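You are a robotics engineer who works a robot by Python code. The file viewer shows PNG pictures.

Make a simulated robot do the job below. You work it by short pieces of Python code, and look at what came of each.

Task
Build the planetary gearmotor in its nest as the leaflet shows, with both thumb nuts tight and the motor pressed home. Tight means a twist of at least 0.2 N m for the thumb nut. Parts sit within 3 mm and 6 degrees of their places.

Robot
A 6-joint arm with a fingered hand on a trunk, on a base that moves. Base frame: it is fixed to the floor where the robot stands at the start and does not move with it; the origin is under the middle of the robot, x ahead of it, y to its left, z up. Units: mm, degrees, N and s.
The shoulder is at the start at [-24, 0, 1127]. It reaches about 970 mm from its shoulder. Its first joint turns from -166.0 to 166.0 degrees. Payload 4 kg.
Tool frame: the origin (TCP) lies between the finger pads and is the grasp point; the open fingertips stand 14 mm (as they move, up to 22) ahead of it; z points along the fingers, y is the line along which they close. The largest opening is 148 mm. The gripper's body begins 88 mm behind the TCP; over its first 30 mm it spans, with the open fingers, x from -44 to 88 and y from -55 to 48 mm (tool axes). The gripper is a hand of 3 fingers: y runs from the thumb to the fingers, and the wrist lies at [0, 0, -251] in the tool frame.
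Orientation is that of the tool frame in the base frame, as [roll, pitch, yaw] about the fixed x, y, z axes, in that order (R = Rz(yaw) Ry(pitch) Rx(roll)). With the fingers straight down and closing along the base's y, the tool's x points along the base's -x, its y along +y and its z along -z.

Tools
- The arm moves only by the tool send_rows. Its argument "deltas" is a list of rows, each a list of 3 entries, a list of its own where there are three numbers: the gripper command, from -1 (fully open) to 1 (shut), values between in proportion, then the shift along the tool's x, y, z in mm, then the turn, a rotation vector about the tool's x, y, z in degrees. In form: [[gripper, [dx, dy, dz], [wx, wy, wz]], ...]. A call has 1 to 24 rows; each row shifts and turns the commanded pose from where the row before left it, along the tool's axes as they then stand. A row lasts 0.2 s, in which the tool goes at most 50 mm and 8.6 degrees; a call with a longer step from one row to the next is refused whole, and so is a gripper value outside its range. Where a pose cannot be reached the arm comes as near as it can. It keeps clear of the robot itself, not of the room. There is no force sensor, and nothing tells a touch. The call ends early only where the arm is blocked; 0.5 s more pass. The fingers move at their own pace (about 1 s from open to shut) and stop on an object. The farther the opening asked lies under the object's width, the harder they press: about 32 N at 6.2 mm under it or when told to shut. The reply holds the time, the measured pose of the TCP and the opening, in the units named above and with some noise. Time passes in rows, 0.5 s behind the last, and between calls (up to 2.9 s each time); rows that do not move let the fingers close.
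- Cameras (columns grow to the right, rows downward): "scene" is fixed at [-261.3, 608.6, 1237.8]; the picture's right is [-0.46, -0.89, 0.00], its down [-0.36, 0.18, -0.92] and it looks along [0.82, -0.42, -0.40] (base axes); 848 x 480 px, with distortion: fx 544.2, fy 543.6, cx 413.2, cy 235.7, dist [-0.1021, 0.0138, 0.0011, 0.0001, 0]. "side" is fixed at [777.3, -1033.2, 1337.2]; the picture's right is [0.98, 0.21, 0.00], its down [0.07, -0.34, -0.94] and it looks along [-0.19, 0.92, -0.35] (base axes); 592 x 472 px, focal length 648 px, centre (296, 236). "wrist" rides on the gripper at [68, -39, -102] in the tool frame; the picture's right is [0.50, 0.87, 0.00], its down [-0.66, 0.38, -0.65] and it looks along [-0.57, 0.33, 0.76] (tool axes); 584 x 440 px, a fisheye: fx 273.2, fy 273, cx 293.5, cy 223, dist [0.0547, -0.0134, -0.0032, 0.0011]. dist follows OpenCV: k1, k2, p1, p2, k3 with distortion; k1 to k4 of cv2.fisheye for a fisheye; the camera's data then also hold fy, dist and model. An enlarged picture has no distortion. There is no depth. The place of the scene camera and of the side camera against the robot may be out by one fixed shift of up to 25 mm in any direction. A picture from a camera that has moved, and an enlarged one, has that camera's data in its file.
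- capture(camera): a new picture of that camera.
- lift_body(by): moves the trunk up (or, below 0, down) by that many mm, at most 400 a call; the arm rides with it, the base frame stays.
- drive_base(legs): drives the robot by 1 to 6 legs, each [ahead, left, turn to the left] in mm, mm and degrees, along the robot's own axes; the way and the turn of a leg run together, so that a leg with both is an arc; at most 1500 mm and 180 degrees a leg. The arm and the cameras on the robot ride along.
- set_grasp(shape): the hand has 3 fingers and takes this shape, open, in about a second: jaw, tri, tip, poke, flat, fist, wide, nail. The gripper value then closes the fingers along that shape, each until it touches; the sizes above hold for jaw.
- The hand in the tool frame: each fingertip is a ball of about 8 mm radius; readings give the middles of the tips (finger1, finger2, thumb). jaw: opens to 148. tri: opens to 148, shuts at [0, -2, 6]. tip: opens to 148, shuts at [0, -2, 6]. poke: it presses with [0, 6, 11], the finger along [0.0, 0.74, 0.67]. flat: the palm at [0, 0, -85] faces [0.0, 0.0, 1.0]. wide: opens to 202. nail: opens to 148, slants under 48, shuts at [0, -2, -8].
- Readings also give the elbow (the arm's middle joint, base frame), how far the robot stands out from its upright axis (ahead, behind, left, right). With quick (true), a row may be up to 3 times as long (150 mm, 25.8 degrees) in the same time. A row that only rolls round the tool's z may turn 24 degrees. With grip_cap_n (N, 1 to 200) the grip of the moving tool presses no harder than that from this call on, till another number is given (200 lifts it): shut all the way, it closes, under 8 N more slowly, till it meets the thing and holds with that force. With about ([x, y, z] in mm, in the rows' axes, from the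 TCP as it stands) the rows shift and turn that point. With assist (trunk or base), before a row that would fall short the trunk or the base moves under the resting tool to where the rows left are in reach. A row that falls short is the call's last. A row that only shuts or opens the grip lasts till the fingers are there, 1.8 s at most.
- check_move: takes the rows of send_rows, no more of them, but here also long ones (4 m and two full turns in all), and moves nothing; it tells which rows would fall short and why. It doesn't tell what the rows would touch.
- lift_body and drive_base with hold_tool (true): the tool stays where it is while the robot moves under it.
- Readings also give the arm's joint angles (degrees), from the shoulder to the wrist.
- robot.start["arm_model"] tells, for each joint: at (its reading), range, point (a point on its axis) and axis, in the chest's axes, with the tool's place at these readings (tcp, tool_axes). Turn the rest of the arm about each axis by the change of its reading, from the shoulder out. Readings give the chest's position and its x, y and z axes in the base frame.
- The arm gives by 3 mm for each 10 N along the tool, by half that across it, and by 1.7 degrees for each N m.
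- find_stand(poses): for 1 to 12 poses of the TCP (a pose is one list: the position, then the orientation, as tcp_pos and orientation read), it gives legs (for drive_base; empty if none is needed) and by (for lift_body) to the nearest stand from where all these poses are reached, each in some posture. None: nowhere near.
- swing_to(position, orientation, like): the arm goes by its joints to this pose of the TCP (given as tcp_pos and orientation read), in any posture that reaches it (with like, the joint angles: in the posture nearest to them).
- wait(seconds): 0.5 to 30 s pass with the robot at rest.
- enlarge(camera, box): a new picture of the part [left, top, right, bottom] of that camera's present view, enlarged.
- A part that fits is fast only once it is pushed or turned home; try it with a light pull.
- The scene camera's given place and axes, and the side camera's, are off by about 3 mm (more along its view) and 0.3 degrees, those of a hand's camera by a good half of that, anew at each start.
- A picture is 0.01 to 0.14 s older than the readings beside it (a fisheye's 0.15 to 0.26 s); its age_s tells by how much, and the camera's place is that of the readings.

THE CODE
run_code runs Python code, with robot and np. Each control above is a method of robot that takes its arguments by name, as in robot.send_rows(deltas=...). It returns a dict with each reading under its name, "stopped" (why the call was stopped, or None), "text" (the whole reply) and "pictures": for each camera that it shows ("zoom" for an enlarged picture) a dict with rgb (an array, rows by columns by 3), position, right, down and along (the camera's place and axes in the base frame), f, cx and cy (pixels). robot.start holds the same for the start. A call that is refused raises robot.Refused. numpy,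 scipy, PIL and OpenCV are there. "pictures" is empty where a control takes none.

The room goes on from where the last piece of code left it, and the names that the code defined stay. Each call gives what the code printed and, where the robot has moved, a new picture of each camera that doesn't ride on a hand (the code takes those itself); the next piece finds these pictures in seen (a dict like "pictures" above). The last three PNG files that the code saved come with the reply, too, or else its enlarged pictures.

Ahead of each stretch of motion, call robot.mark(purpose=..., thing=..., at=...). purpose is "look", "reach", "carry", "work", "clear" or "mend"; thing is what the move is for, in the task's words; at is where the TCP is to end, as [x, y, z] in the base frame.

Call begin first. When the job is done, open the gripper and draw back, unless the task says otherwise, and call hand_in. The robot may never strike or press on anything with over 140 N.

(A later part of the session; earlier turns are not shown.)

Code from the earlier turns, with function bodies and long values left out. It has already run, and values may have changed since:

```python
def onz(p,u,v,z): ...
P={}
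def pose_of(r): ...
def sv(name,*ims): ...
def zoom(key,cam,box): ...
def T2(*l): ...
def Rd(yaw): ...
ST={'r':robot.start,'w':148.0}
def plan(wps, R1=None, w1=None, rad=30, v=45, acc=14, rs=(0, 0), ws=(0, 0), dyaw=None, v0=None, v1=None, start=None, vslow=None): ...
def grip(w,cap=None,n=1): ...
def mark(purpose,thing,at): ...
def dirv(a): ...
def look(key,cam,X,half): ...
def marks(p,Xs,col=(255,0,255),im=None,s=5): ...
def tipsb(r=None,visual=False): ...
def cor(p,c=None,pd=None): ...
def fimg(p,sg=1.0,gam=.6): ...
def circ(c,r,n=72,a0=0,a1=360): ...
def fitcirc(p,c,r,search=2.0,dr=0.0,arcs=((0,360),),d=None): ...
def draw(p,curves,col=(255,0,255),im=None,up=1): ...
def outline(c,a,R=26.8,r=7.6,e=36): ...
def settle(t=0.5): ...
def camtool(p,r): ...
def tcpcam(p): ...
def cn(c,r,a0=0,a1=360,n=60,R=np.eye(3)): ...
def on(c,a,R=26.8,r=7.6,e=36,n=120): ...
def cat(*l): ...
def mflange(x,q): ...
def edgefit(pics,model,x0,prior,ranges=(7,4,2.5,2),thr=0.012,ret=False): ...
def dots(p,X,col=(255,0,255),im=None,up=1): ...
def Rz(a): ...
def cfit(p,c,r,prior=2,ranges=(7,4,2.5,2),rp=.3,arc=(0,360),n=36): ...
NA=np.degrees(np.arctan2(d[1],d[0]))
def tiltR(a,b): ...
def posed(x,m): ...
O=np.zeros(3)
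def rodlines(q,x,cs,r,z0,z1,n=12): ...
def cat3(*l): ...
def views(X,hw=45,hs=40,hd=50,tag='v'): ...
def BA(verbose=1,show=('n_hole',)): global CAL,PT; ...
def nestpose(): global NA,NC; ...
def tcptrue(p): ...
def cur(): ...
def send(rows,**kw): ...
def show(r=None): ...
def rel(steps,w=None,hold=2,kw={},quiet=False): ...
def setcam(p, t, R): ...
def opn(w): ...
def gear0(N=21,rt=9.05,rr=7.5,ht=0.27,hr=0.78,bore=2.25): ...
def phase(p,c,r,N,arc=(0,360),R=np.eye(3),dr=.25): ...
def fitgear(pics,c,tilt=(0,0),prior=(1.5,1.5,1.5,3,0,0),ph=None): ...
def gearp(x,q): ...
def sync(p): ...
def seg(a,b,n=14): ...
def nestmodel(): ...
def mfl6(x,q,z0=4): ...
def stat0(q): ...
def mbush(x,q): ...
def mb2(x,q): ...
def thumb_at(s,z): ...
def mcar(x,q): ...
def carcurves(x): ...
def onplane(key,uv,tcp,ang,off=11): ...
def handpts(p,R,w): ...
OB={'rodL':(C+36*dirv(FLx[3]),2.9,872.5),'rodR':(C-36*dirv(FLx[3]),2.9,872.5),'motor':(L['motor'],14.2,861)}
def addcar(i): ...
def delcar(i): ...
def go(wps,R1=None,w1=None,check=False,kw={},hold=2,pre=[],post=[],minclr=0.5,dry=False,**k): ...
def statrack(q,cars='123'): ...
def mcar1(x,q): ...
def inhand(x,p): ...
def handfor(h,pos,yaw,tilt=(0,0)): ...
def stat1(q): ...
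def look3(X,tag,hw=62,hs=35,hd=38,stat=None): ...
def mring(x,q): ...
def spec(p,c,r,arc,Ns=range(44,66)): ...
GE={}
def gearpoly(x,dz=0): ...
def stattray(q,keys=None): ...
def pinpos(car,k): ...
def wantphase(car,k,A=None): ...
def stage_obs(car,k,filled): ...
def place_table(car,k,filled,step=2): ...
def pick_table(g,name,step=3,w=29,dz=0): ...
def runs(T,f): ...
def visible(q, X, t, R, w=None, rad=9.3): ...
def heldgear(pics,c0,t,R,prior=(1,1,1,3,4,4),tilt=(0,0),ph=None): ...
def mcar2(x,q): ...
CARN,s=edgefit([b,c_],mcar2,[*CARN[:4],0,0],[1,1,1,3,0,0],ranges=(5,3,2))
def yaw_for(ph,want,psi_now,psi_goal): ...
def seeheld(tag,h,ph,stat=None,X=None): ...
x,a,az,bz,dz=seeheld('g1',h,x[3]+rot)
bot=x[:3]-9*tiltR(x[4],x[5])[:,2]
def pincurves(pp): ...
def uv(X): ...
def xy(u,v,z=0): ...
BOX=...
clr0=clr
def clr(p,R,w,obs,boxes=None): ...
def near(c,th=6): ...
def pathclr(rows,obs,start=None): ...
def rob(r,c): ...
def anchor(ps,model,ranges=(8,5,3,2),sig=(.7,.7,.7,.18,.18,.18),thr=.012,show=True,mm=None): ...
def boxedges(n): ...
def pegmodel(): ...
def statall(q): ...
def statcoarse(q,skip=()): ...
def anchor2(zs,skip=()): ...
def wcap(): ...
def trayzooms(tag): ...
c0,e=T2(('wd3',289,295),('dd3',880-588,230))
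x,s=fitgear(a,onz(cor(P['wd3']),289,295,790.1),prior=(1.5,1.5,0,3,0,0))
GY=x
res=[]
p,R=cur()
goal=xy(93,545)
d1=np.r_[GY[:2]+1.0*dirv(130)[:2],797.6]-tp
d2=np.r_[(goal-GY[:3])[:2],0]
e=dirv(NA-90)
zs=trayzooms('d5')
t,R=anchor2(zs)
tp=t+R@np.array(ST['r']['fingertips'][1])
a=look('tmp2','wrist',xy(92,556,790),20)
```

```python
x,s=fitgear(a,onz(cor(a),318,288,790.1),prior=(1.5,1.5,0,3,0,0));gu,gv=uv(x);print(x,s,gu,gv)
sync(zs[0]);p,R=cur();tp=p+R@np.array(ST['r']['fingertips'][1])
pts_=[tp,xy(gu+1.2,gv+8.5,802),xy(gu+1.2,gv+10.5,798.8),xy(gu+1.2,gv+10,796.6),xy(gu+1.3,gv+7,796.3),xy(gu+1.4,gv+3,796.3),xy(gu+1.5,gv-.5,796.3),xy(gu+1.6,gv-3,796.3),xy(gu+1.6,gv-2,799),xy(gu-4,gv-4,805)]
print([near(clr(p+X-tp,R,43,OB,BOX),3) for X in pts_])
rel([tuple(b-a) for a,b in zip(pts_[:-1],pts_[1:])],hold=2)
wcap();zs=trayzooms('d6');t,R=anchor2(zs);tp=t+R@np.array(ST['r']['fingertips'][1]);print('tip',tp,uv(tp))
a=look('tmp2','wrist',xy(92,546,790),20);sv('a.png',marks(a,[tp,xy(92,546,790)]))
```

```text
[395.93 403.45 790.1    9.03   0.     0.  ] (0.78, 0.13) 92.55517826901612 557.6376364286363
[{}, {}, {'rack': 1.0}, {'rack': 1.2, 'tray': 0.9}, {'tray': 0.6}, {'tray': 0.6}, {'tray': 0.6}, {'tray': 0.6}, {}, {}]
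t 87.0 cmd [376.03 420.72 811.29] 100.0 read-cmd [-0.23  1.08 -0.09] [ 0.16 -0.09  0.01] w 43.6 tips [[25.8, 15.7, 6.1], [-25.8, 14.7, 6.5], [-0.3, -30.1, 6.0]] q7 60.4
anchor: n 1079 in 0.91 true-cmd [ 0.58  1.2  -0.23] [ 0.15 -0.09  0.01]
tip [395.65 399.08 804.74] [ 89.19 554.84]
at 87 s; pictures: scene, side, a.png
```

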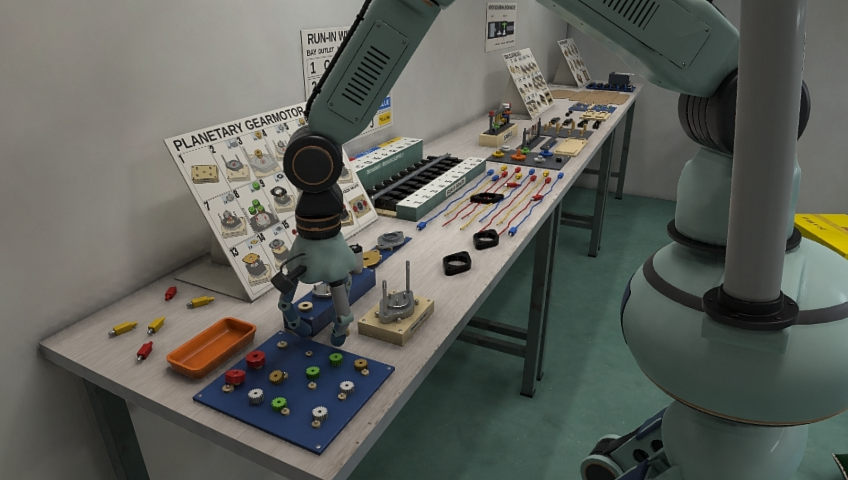

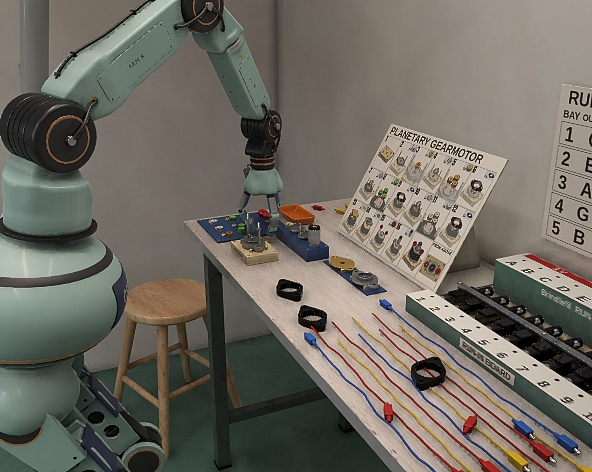

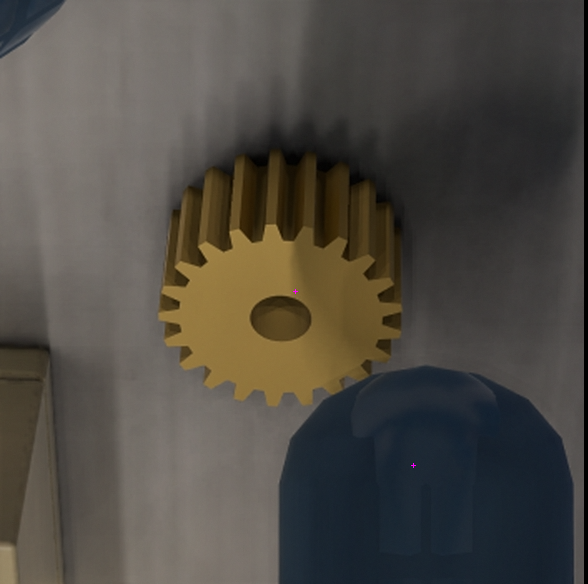

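```python
x,s=fitgear(a,onz(cor(a),281,319,790.1),prior=(1.5,1.5,0,3,0,0));print(x,s,uv(x));GY=x;g=x[:3]
T=[(psi,round(min(clr(np.r_[g[:2],795.2],Rd(psi),27,OB,['rack','nest']).values()),1)) for psi in range(106,140,4)];print(T)
psi=max(T,key=lambda r:r[1])[0]
sync(zs[0]);p,R=cur();tg=np.r_[g[:2],795.3];mark('mend','brass planet gear 1',tg)
go([p+[0,0,12],np.r_[g[:2],826],tg+[0,0,7]],Rd(psi),27,rad=12,v=20,acc=8,rs=(4,14),ws=(8,14))
wcap();zs=trayzooms('d7');t,R=anchor2(zs)
a=look('tmp2','wrist',g,25);sv('a.png',marks(a,tipsb(),im=draw(a,[gearpoly(GY)])))
```

```text
[387.59 393.44 790.1   11.87   0.     0.  ] (1.0, 0.14) [ 89.38 545.01]
[(106, np.float64(-5.8)), (110, np.float64(-3.9)), (114, np.float64(-1.8)), (118, np.float64(0.7)), (122, np.float64(3.3)), (126, np.float64(1.6)), (130, np.float64(-0.7)), (134, np.float64(-3.1)), (138, np.float64(-5.4))]
clearance {'rack': 4.2, 'nest': 4.3}
8 rows; t 88.9 cmd [387.59 393.44 802.3 ] 122.0 read-cmd [ 0.21  0.76 -1.3 ] [ 0.03  0.14 -0.2 ] w 25.7 tips [[17.9, 10.2, 4.3], [-17.2, 10.4, 4.8], [-0.3, -20.6, 5.2]] q7 35.4
anchor: n 301 in 0.99 true-cmd [ 0.33 -0.27  0.56] [-0.1   0.04 -0.11]
at 89 s; pictures: scene, side, a.png
```

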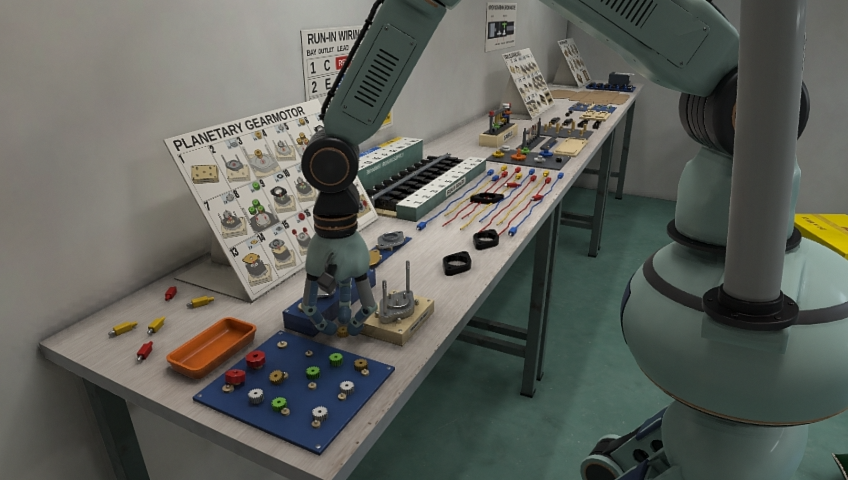

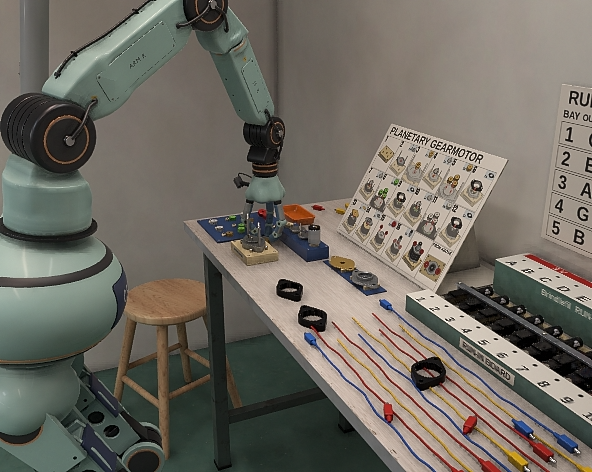

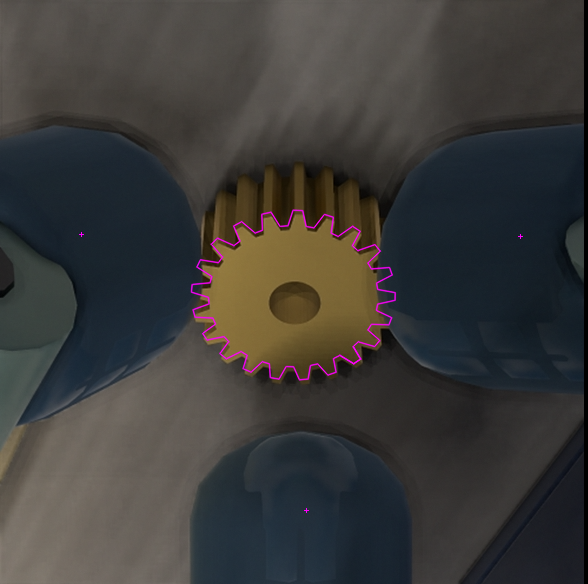

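```python
rel([(0,0,-3.6),(0,0,-2.8),(0,0,-1.2)],hold=0)
grip(10,cap=10)
def gear_in_hand(tag,h0=np.array([0,0,5.5]),show=True):
    wcap();t,R=tcptrue(ST['wv']);X=t+R@h0;az=look('wz'+tag,'wrist',X-[0,0,2],15)
    # bore by its dark blob, then teeth
    x,s=heldgear([az],X,t,R,prior=(1,1,1,3,3,3)) if 0 else (None,None)
    return az,t,R
az1,t,R=gear_in_hand('h1');s1=look('sh1','scene',g+[0,0,2],22);d1=look('dh1','side',g+[0,0,2],22)
rel([(0,0,2),(0,0,4)],hold=1)
az2,t,R=gear_in_hand('h2');s2=look('sh2','scene',g+[0,0,2],22);d2=look('dh2','side',g+[0,0,2],22)
sv('a.png',az1['rgb'],az2['rgb']);sv('b.png',d1['rgb'],d2['rgb'])
```

```text
t 89.7 cmd [387.59 393.44 794.7 ] 122.0 read-cmd [-0.49  0.36 -0.1 ] [ 0.03  0.14 -0.2 ] w 25.7 tips [[18.1, 9.7, 5.3], [-18.5, 10.5, 6.2], [0.7, -20.7, 5.6]] q7 35.5
t 90.4 cmd [387.59 393.44 794.7 ] 122.0 read-cmd [-0.69  0.46  0.1 ] [-0.02  0.22 -0.2 ] w 12.5 tips [[13.7, 7.7, 6.1], [-13.8, 7.9, 6.2], [0.2, -14.2, 5.7]] q7 35.5
t 91.4 cmd [387.59 393.44 800.7 ] 122.0 read-cmd [ 0.11  0.96 -0.9 ] [ 0.03  0.14 -0.2 ] w 12.4 tips [[7.4, 3.6, 3.4], [-8.3, 3.8, 2.9], [-0.8, -7.9, 3.6]] q7 35.4
at 91 s; pictures: scene, side, a.png, b.png
```

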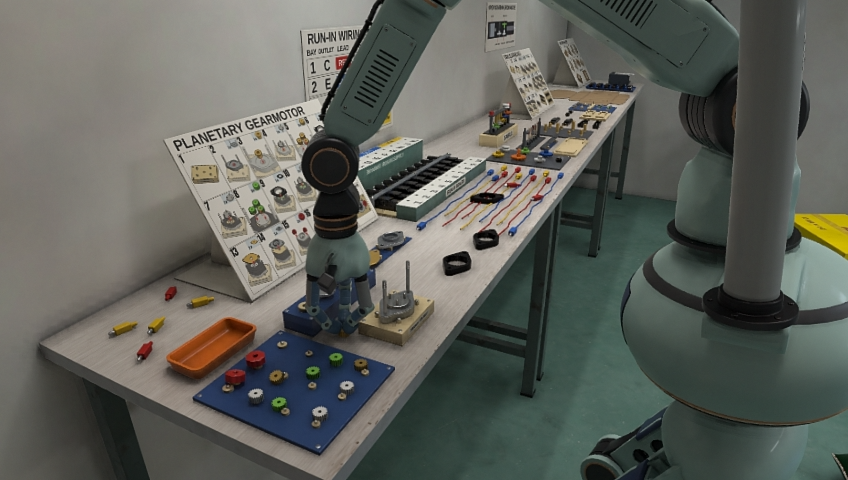

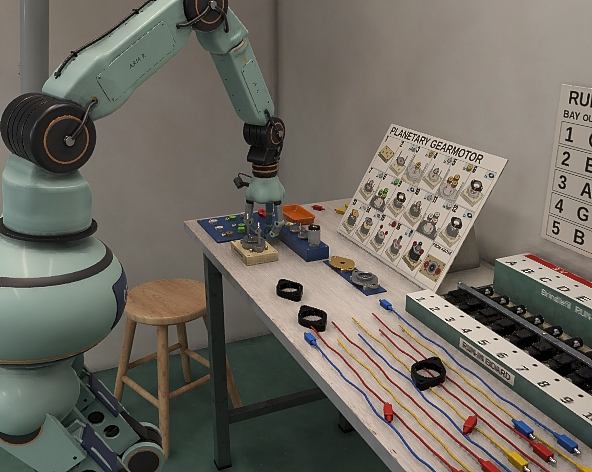

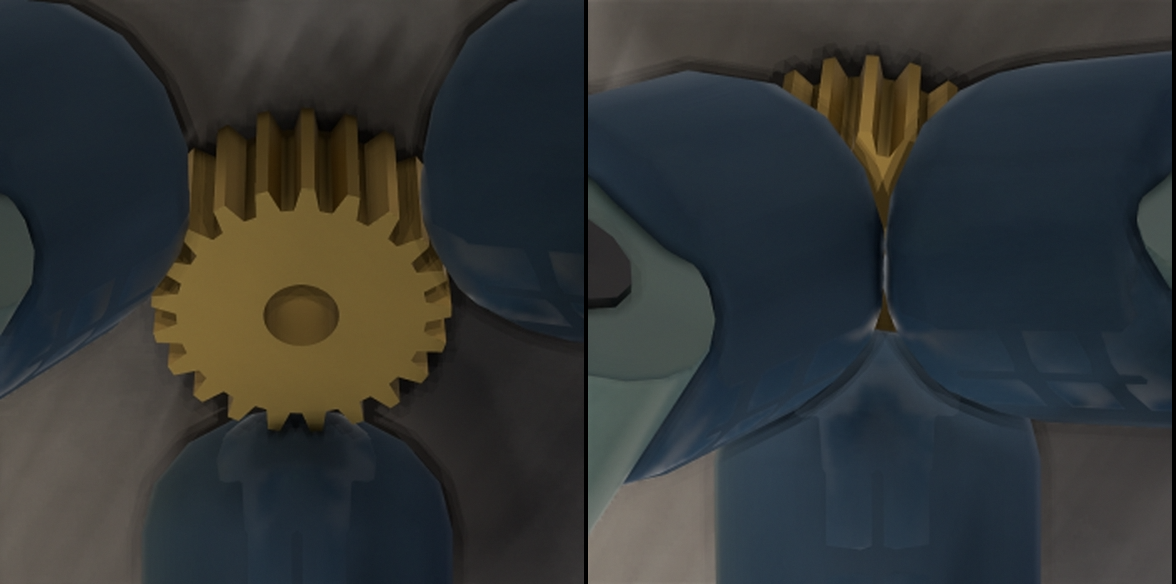

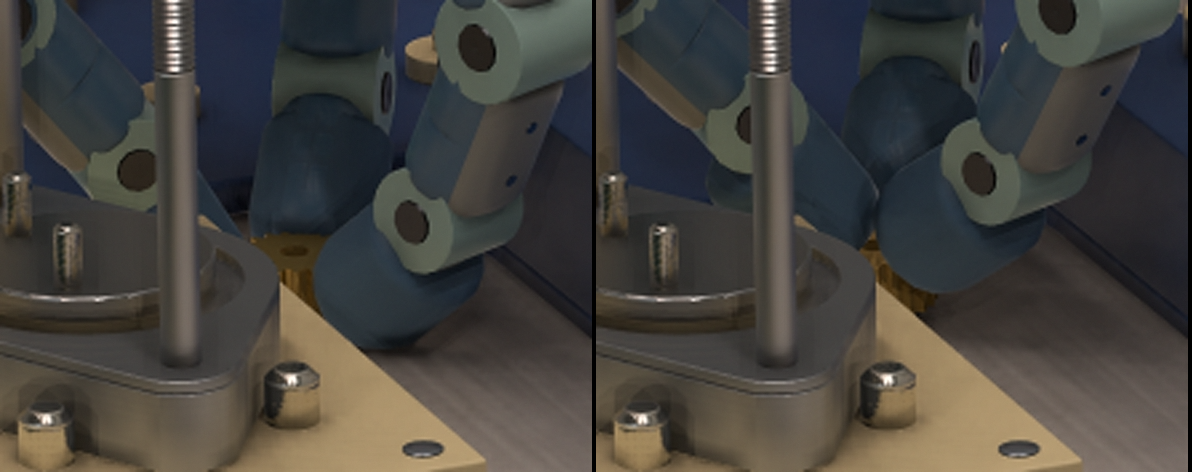

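```python
rel([(0,0,1,0,27),(0,0,0)],hold=1)
wcap();zs=trayzooms('d8');t,R=anchor2(zs);a=look('tmp2','wrist',g,20);d1=look('dh1','side',g+[0,0,2],22);s1=look('sh1','scene',g+[0,0,2],22)
x,s=fitgear(a,g,prior=(1.5,1.5,0,3,0,0));print(x,s)
x2,s=fitgear(a,x[:3],prior=(1.5,1.5,3,3,0,0));print(x2,s)
x3,s=edgefit([a,d1],lambda x,q:posed(x,cn(O,2.27,n=24)),x,(1,1,1,0,0,0),ranges=(5,3,2));print(x3,s)
tp=t+np.array(ST['r']['fingertips'])@R.T
sv('a.png',marks(d1,tp,im=draw(d1,[gearpoly(x)])),marks(s1,tp,im=draw(s1,[gearpoly(x)])))
```

```text
t 92.4 cmd [387.59 393.44 801.7 ] 122.0 read-cmd [-0.39  0.46  1.6 ] [ 0.03  0.14 -0.2 ] w 26.3 tips [[18.6, 11.2, 5.5], [-19.0, 10.6, 6.4], [0.6, -22.1, 6.1]] q7 35.4
anchor: n 310 in 0.98 true-cmd [ 0.1  -0.37  1.21] [-0.06  0.07 -0.16]
[385.97 392.13 790.1   12.49   0.     0.  ] (0.98, 0.2)
[385.82 392.22 790.37  12.49   0.     0.  ] (0.98, 0.19)
[386.08 392.06 789.9   12.49   0.     0.  ] (0.96, 0.27)
at 92 s; pictures: scene, side, a.png
```

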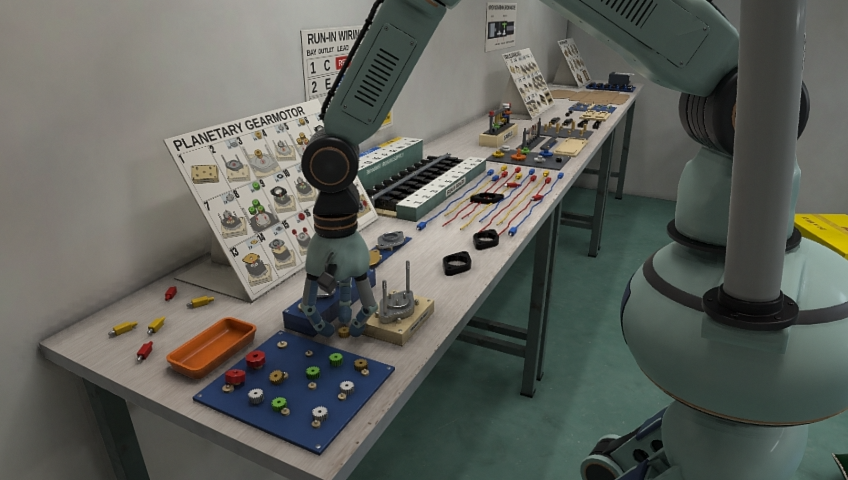

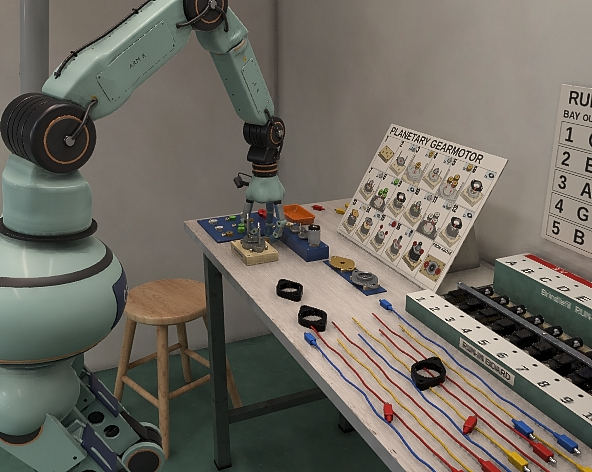

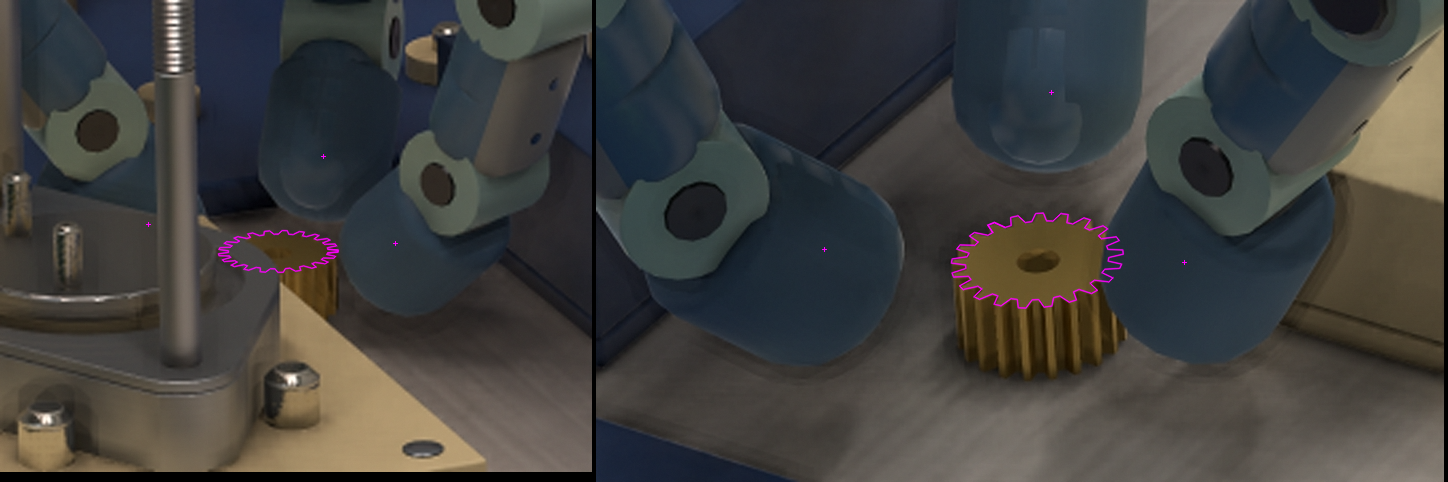

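```python
GY=x3;g=GY[:3];sync(zs[0]);p,R=cur();d=np.r_[g[:2],793.2]-p
rel([(d[0],d[1],d[2]*.35),(0,0,d[2]*.4),(0,0,d[2]*.25)],hold=1)
wcap();zs=trayzooms('d9');t,R=anchor2(zs);print('tips z over bench',(t+np.array(ST['r']['fingertips'])@R.T)[:,2]-781.0)
grip(0,cap=5)
wcap();zs=trayzooms('d10');t,R=anchor2(zs);print('tips z over bench',(t+np.array(ST['r']['fingertips'])@R.T)[:,2]-781.0)
az=look('wzh','wrist',g,15);s1=look('sh1','scene',g+[0,0,2],22)
x,s=heldgear([az,s1],g,t,R);print(x,s,inhand(x,az)[0])
sv('a.png',draw(az,[gearpoly(x)]),draw(s1,[gearpoly(x)]))
```

```text
t 93.4 cmd [386.08 392.06 793.2 ] 121.8 read-cmd [0.42 1.54 1.5 ] [ 0.06 -0.07 -0.04] w 27.2 tips [[18.1, 11.1, 6.4], [-19.0, 10.6, 6.4], [0.6, -22.1, 6.1]] q7 36.0
anchor: n 1008 in 0.95 true-cmd [-0.11  0.11  2.28] [ 0.12 -0.05 -0.  ]
tips z over bench [8.11 8.06 8.38]
t 94.1 cmd [386.08 392.06 793.2 ] 121.8 read-cmd [-1.08 -0.26  2.6 ] [ 0.09  0.07 -0.04] w 13.4 tips [[12.7, 7.5, 6.3], [-14.3, 8.1, 6.3], [-0.2, -13.9, 5.6]] q7 35.8
anchor: n 1043 in 0.95 true-cmd [-0.7   0.59  2.3 ] [ 0.16 -0.07  0.02]
tips z over bench [8.23 8.19 8.89]
[385.92 392.28 789.9   12.51   0.09   0.01] (0.72, 0.24) [-0.61  0.26  5.6 ]
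at 94 s; pictures: scene, side, a.png
```

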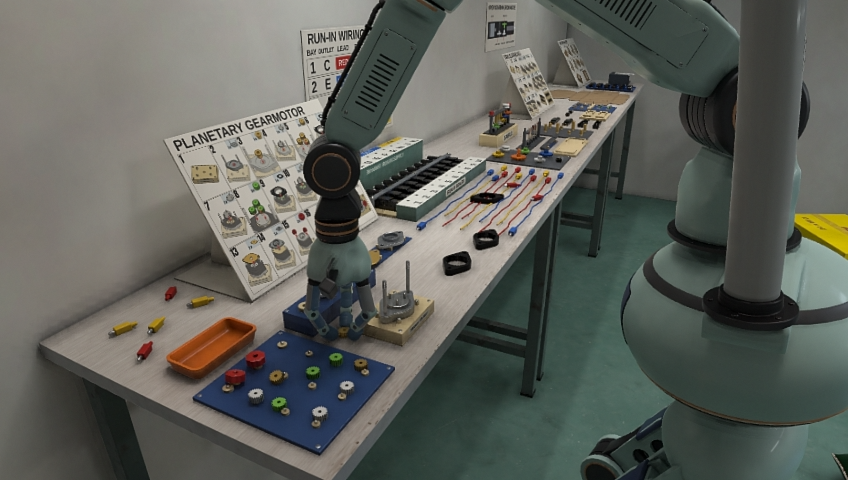

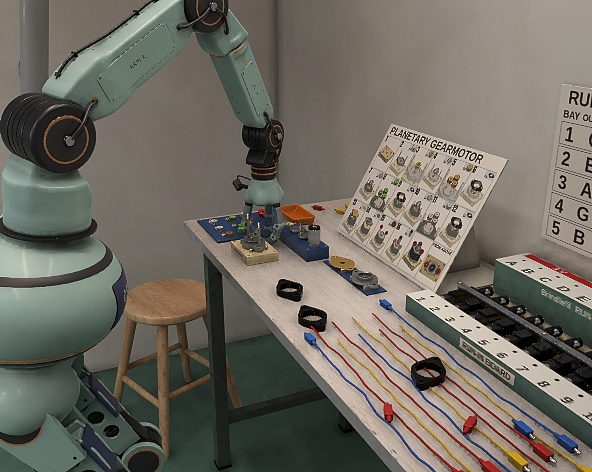

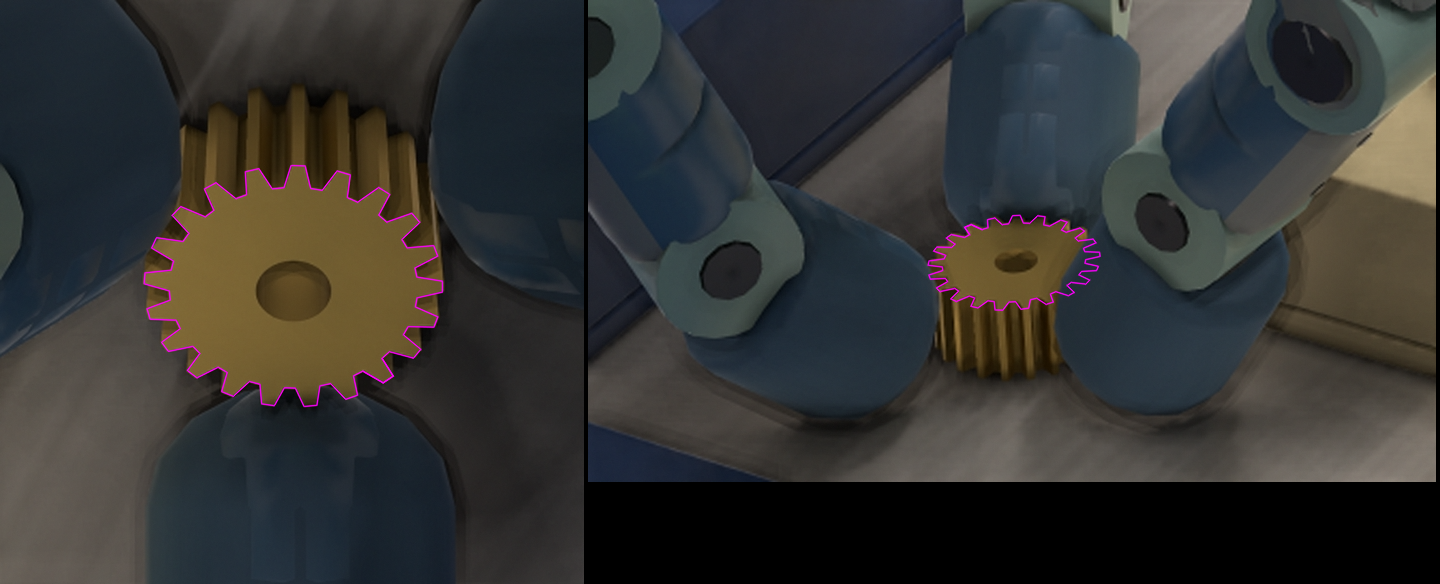

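```python
rel([(0,0,0),(0,0,0)],hold=0)
wcap();zs=trayzooms('d10');t,R=anchor2(zs);print('tips z over bench',(t+np.array(ST['r']['fingertips'])@R.T)[:,2]-781.0)
az=look('wzh','wrist',g,15);s1=look('sh1','scene',g+[0,0,2],22)
x,s=heldgear([az,s1],g,t,R);print(x,s,inhand(x,az)[0]);im1=draw(az,[gearpoly(x)])
if ST['r']['width']>10:
    rel([(0,0,1.5),(0,0,2.5),(0,0,3.5)],hold=2)
    wcap();zs=trayzooms('d11');t,R=anchor2(zs)
    az=look('wzh','wrist',g+[0,0,5],15);s1=look('sh1','scene',g+[0,0,4],22)
    x,s=heldgear([az,s1],t+R@[0,0,5.5],t,R);print(x,s,inhand(x,az)[0])
sv('a.png',im1,draw(az,[gearpoly(x)]));sv('b.png',draw(s1,[gearpoly(x)]))
```

```text
t 94.7 cmd [386.08 392.06 793.2 ] 121.8 read-cmd [-1.38 -0.46  2.1 ] [ 0.04  0.15 -0.04] w 12.5 tips [[11.4, 7.6, 5.4], [-13.0, 6.8, 5.3], [0.8, -13.3, 5.3]] q7 35.8
anchor: n 1036 in 0.94 true-cmd [-1.03  0.33  2.14] [0.09 0.   0.01]
tips z over bench [8.95 9.02 9.06]
[385.94 392.8  789.94  11.7   -0.08  -0.07] (0.76, 0.3) [-0.14  0.97  5.4 ]
t 95.8 cmd [386.08 392.06 800.7 ] 121.8 read-cmd [-0.28  0.34 -2.1 ] [ 0.09  0.07 -0.04] w 12.5 tips [[11.4, 7.6, 5.4], [-13.0, 6.8, 5.3], [0.8, -13.3, 5.3]] q7 35.6
anchor: n 491 in 0.93 true-cmd [ 0.02 -0.7   0.1 ] [-0.52  0.06 -0.13]
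[387.79 391.37 793.9   11.78  -0.52  -0.81] (0.68, 0.48) [-0.83  1.49  6.89]
at 96 s; pictures: scene, side, a.png, b.png
```

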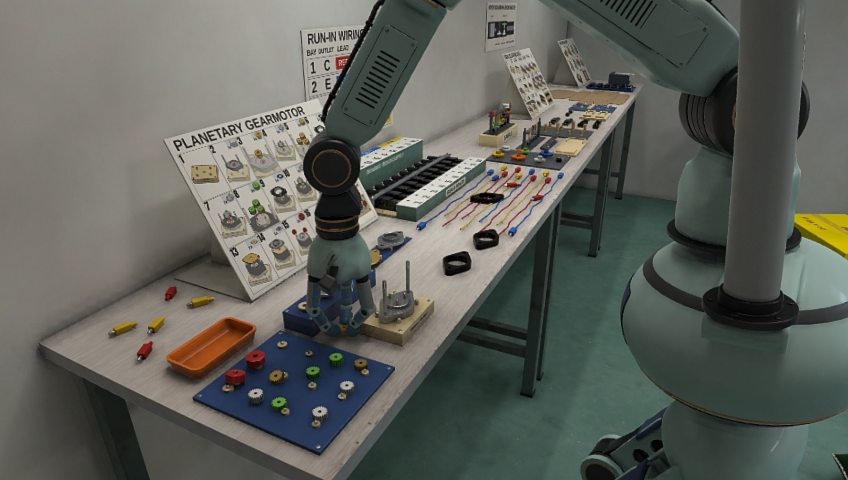

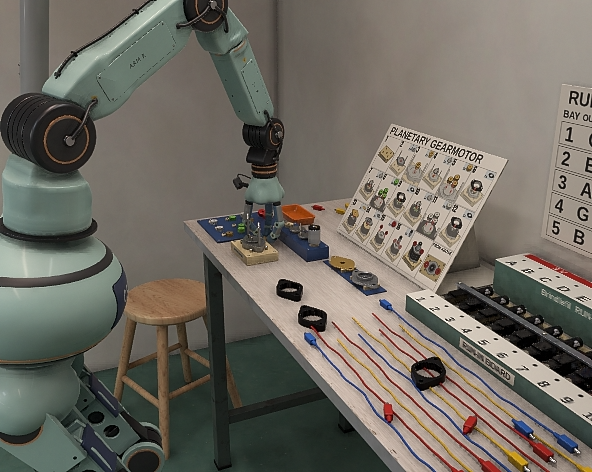

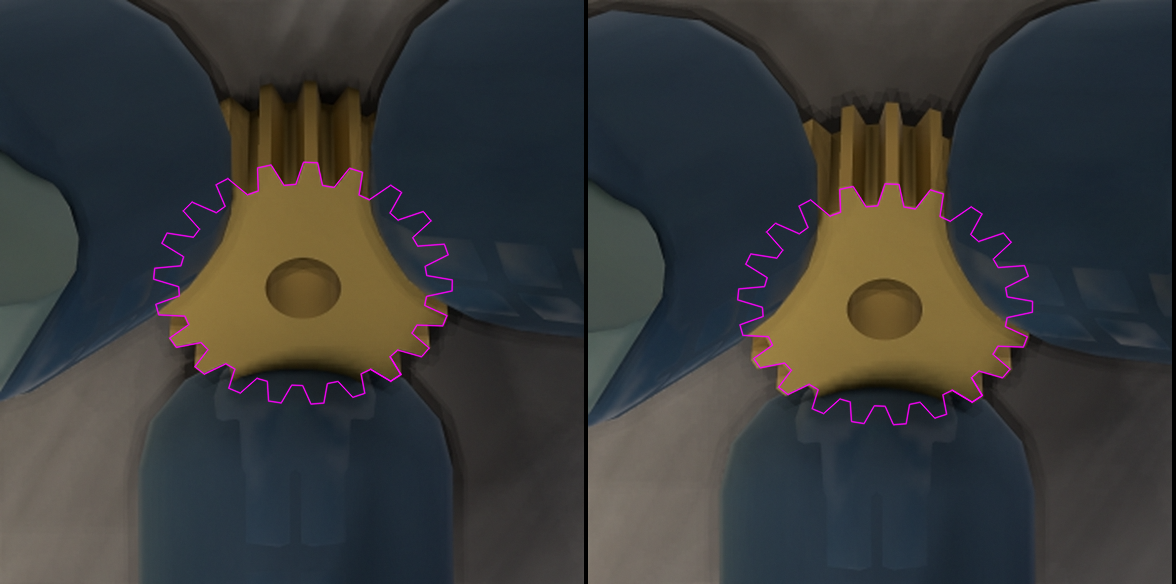

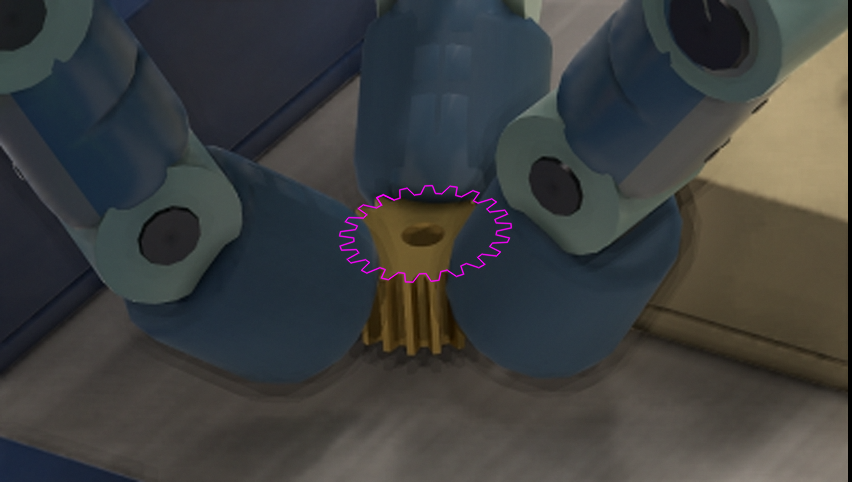

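```python
HB=[258,165,330,237]
def inhand_w(ph=None,z0=5.4,key='wh'):
    p=zoom(key,'wrist',HB);t,R=tcptrue(p)
    # find the bore by a search on the plane of the gear's top
    c,r,s=fitcirc(p,t+R@[0,0,z0],2.27,search=3.0)
    x,s=heldgear([p],c,t,R,prior=(1,1,1.5,3,3,3),ph=ph);h=inhand(x,p)[0];cam=np.array([68,-39,-102.]);hp=cam+(h-cam)*(z0+102)/(h[2]+102)
    print('in hand',h,'on plane',hp[:2],'tilt',x[4:],'ph',round(x[3],1),s);return p,x
wcap();p1,x=inhand_w(11.8)
settle(2.0);wcap();p2,x=inhand_w(11.8)
sv('a.png',p1['rgb'],draw(p2,[gearpoly(x)]))
```

```text
in hand [0.08 0.91 5.44] on plane [0.1 0.9] tilt [-0.66 -0.37] ph 11.7 (0.98, 0.15)
t 97.8 cmd [386.08 392.06 800.7 ] 121.8 read-cmd [-0.28  0.34 -2.1 ] [ 0.09  0.07 -0.04] w 12.5 tips [[11.4, 7.6, 5.4], [-13.0, 6.8, 5.3], [0.8, -13.3, 5.3]] q7 35.6
in hand [0.14 0.88 5.34] on plane [0.1 0.9] tilt [-0.53 -0.32] ph 11.7 (0.96, 0.17)
at 98 s; pictures: scene, side, a.png
```

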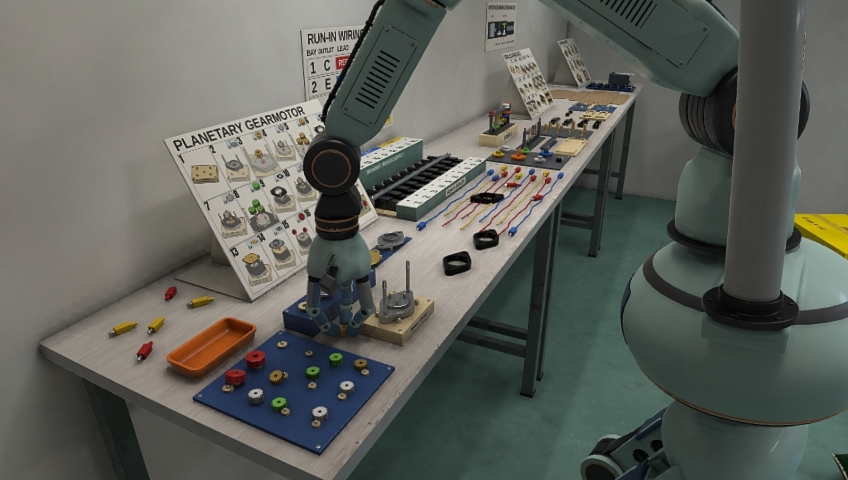

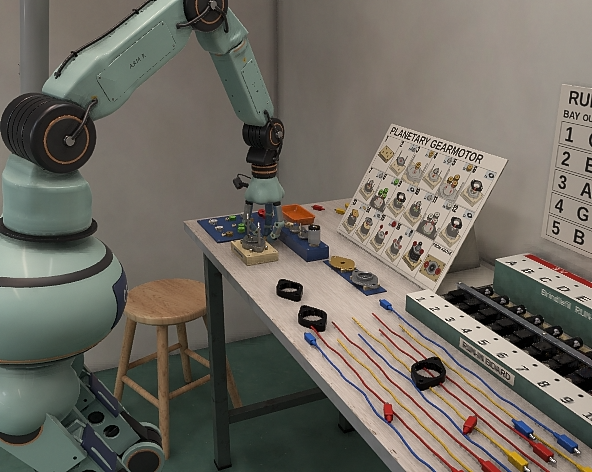

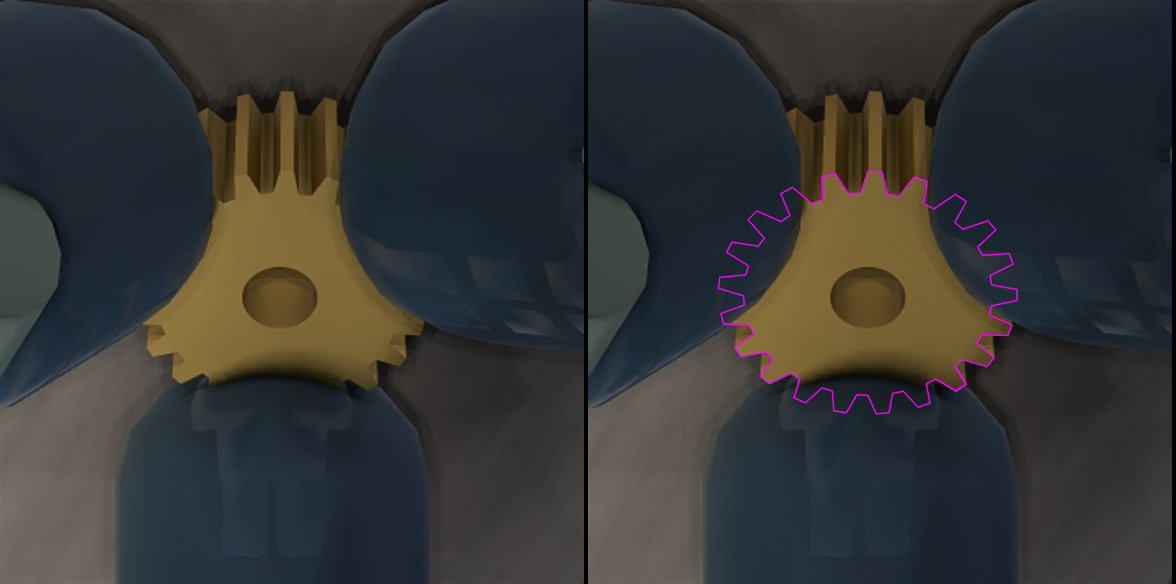

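```python
ST['held']=12.5
h=inhand(x,p2);t,R=pose_of(ST['r']);ST['cmd']=((cur()[0]+t)/2,cur()[1]);p,R=cur()
k=0;pp=pinpos(CARN,k);rot=1.8
t1,R1=handfor(h,pp+[0,0,9.3+9+2.0],x[3]+rot)
mark('carry','brass planet gear 1',t1-[0,0,11])
wps=[np.r_[p[:2],838],t1+42*dirv(NA-90)+20*dirv(NA)+[0,0,5],t1+20*dirv(NA-90)+[0,0,4],t1+[0,0,3],t1]
go(wps,R1,rad=[18,20,10,3],v=20,acc=5,minclr=1)
x,a,az,bz,dz=seeheld('g1',h,x[3]+rot)
bot=x[:3]-9*tiltR(x[4],x[5])[:,2];print('bottom-pin top',bot-pp-[0,0,9.3],'phase want',wantphase(CARN,k))
inhand_w(x[3])
sv('a.png',draw(az,[gearpoly(x)]+pincurves(pp)),draw(bz,[gearpoly(x),gearpoly(x,-9)]+pincurves(pp)))
```

```text
clearance {'rodL': -0.5, 'nest': 3.8}
Traceback (most recent call last):
  File "code93", line 8, in <module>
    go(wps,R1,rad=[18,20,10,3],v=20,acc=5,minclr=1)
    ~~^^^^^^^^^^^^^^^^^^^^^^^^^^^^^^^^^^^^^^^^^^^^^
  File "code58", line 41, in go
    if c and min(c.values())<minclr: raise Exception('too close')
                                     ^^^^^^^^^^^^^^^^^^^^^^^^^^^^
Exception: too close
at 98 s; pictures: none, as the robot has not moved
```

```python
def fastclr(poses,w,obs):
    m=1e9
    for p,R in poses: m=min(m,min(clr0(p,R,w,obs).values()))
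    return m
def lowpath(p0,R0,t1,R1,w,lift=4,want=4.0,dyaw=None):
    rods={k:OB[k] for k in('rodL','rodR','motor') if k in OB};z=t1[2]+lift;best=None
    end=min(clr0(t1,R1,w,rods).values());want=min(want,end-.3)
    az0=np.degrees(np.arctan2(*(p0-t1)[1::-1]))
    for db in np.arange(-150,151,15):
        for r1,r2 in((45,None),(45,85),(60,100)):
            be=az0+db;wps=[np.r_[p0[:2],z]]
            if r2: wps.append(np.r_[(t1+r2*dirv(az0+db*.55))[:2],z])
            wps+=[np.r_[(t1+r1*dirv(be))[:2],z],t1+[0,0,lift],t1]
            Lh=np.linalg.norm(np.diff(np.array([p0]+wps),axis=0),axis=1).sum()
            if best and best[0]>=want and Lh>=best[1]: continue
            rad=[22]+[22]*(len(wps)-3)+[3];rs=(15,r1+lift)
            rows,poses,_=plan(wps,R1,None,rad=rad,v=7,acc=100,rs=rs,start=(p0,R0),dyaw=dyaw);c=fastclr(poses,w,rods)
            if best is None or (c>=want and (best[0]<want or Lh<best[1])) or (best[0]<want and c>best[0]): best=(c,Lh,wps,rad,rs,be%360)
    print('low path: clearance %.1f length %.0f from %.0f'%(best[0],best[1],best[5]));return best[2],dict(rad=best[3],rs=best[4]),best[0]
wps,kw,c=lowpath(p,R,t1,R1,13)
go(wps,R1,v=20,acc=5,minclr=1,**kw)
x,a,az,bz,dz=seeheld('g1',h,x[3]+rot)
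bot=x[:3]-9*tiltR(x[4],x[5])[:,2];print('bottom-pin top',bot-pp-[0,0,9.3],'phase want',wantphase(CARN,k))
inhand_w(x[3])
sv('a.png',draw(az,[gearpoly(x)]+pincurves(pp)),draw(bz,[gearpoly(x),gearpoly(x,-9)]+pincurves(pp)))
```

```text
low path: clearance 12.4 length 181 from 49
clearance {'nest': 3.8}
14 rows; t 100.7 cmd [391.04 313.29 846.46] 123.5 read-cmd [-0.34  0.61 -0.26] [-0.05  0.08 -0.12] w 13.4 tips [[11.4, 7.6, 5.4], [-13.0, 6.8, 5.3], [-0.2, -13.0, 4.6]] q7 27.7
anchor: n 291 in 0.8 true-cmd [ 0.52 -0.27  0.77] [-0.21 -0.02 -0.11]
gear [392.95 313.47 840.99  13.65  -2.2    1.45] (0.95, 0.23) expected [392.19 313.6  841.88]
bottom-pin top [ 1.07 -0.76  1.89] phase want 13.52061192027222
in hand [-0.06  1.24  5.72] on plane [0.14 1.12] tilt [-2.38  1.68] ph 13.6 (0.96, 0.17)
at 101 s; pictures: scene, side, a.png
```

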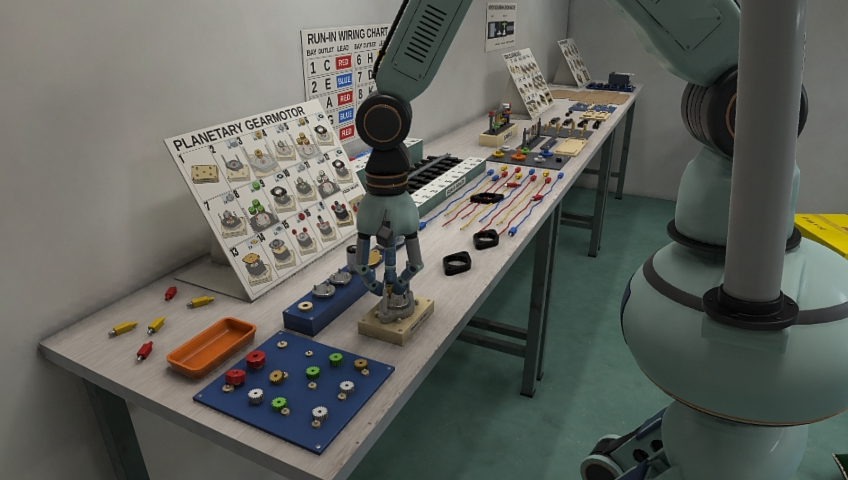

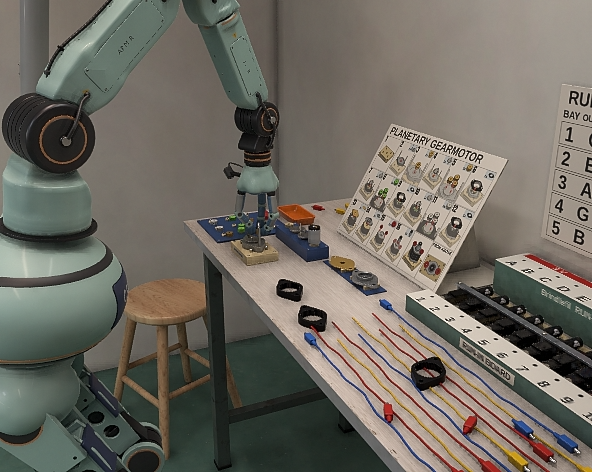

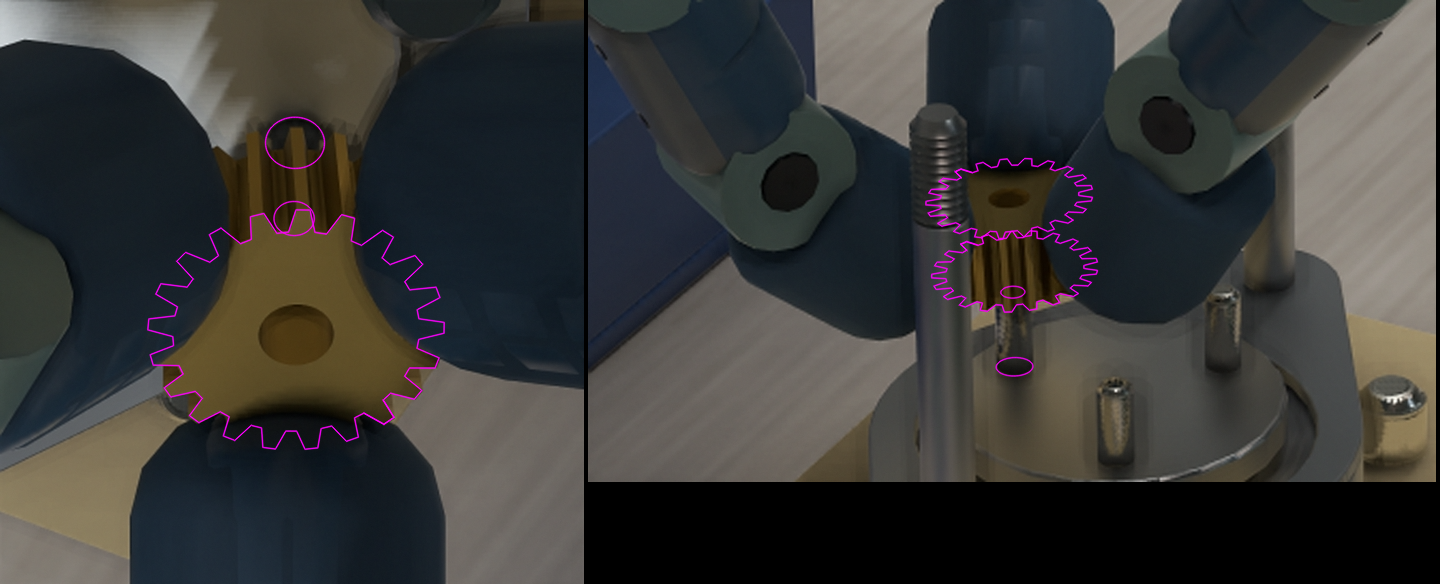

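```python
dz=look('dzg1','side',x[:3]-[0,0,7],17)
sv('a.png',dz['rgb'],draw(dz,[gearpoly(x),gearpoly(x,-9),circ(x[:3],2.27)]+pincurves(pp)))
x2,s=heldgear([az,bz,dz],x[:3],*tcptrue(a),tilt=x[4:],ph=x[3]);print(x2,s)
```

```text
[392.95 313.47 840.99  13.6   -2.29   1.58] (0.83, 0.24)
at 101 s; pictures: a.png
```

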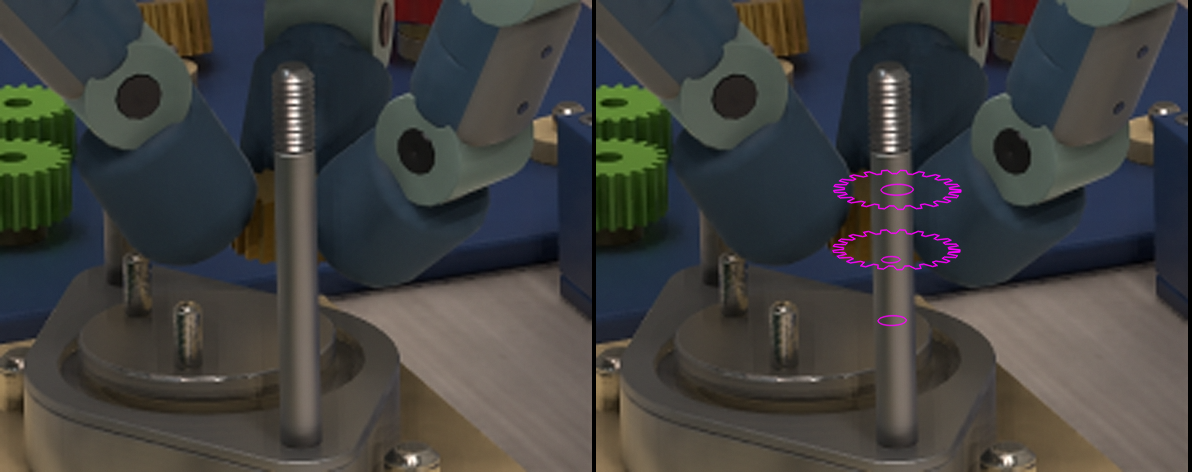

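```python
rel([(-.85,.65,-.8),(0,0,-1.3),(0,0,-1.5),(0,0,-1.6)],hold=2)
x,a,az,bz,dz=seeheld('g2',inhand(x,a),x[3])
bot=x[:3]-9*tiltR(x[4],x[5])[:,2];print('bottom-pin top',bot-pp-[0,0,9.3])
inhand_w(x[3])
sv('a.png',draw(az,[gearpoly(x)]+pincurves(pp)),draw(bz,[gearpoly(x),gearpoly(x,-9)]+pincurves(pp)))
```

```text
t 102.0 cmd [390.19 313.94 841.26] 123.5 read-cmd [-0.19  0.66  0.04] [-0.05  0.08 -0.12] w 13.4 tips [[11.4, 7.6, 5.4], [-13.0, 6.8, 5.3], [-0.2, -13.0, 4.6]] q7 28.0
anchor: n 285 in 0.82 true-cmd [ 0.45 -0.33  0.25] [-0.18  0.11 -0.11]
gear [391.63 314.29 835.89  13.71  -2.15   1.59] (0.91, 0.22) expected [392.01 314.07 835.26]
bottom-pin top [-0.28  0.07 -3.21]
in hand [-0.04  1.27  5.72] on plane [0.16 1.15] tilt [-2.29  1.69] ph 13.7 (0.98, 0.21)
at 102 s; pictures: scene, side, a.png
```

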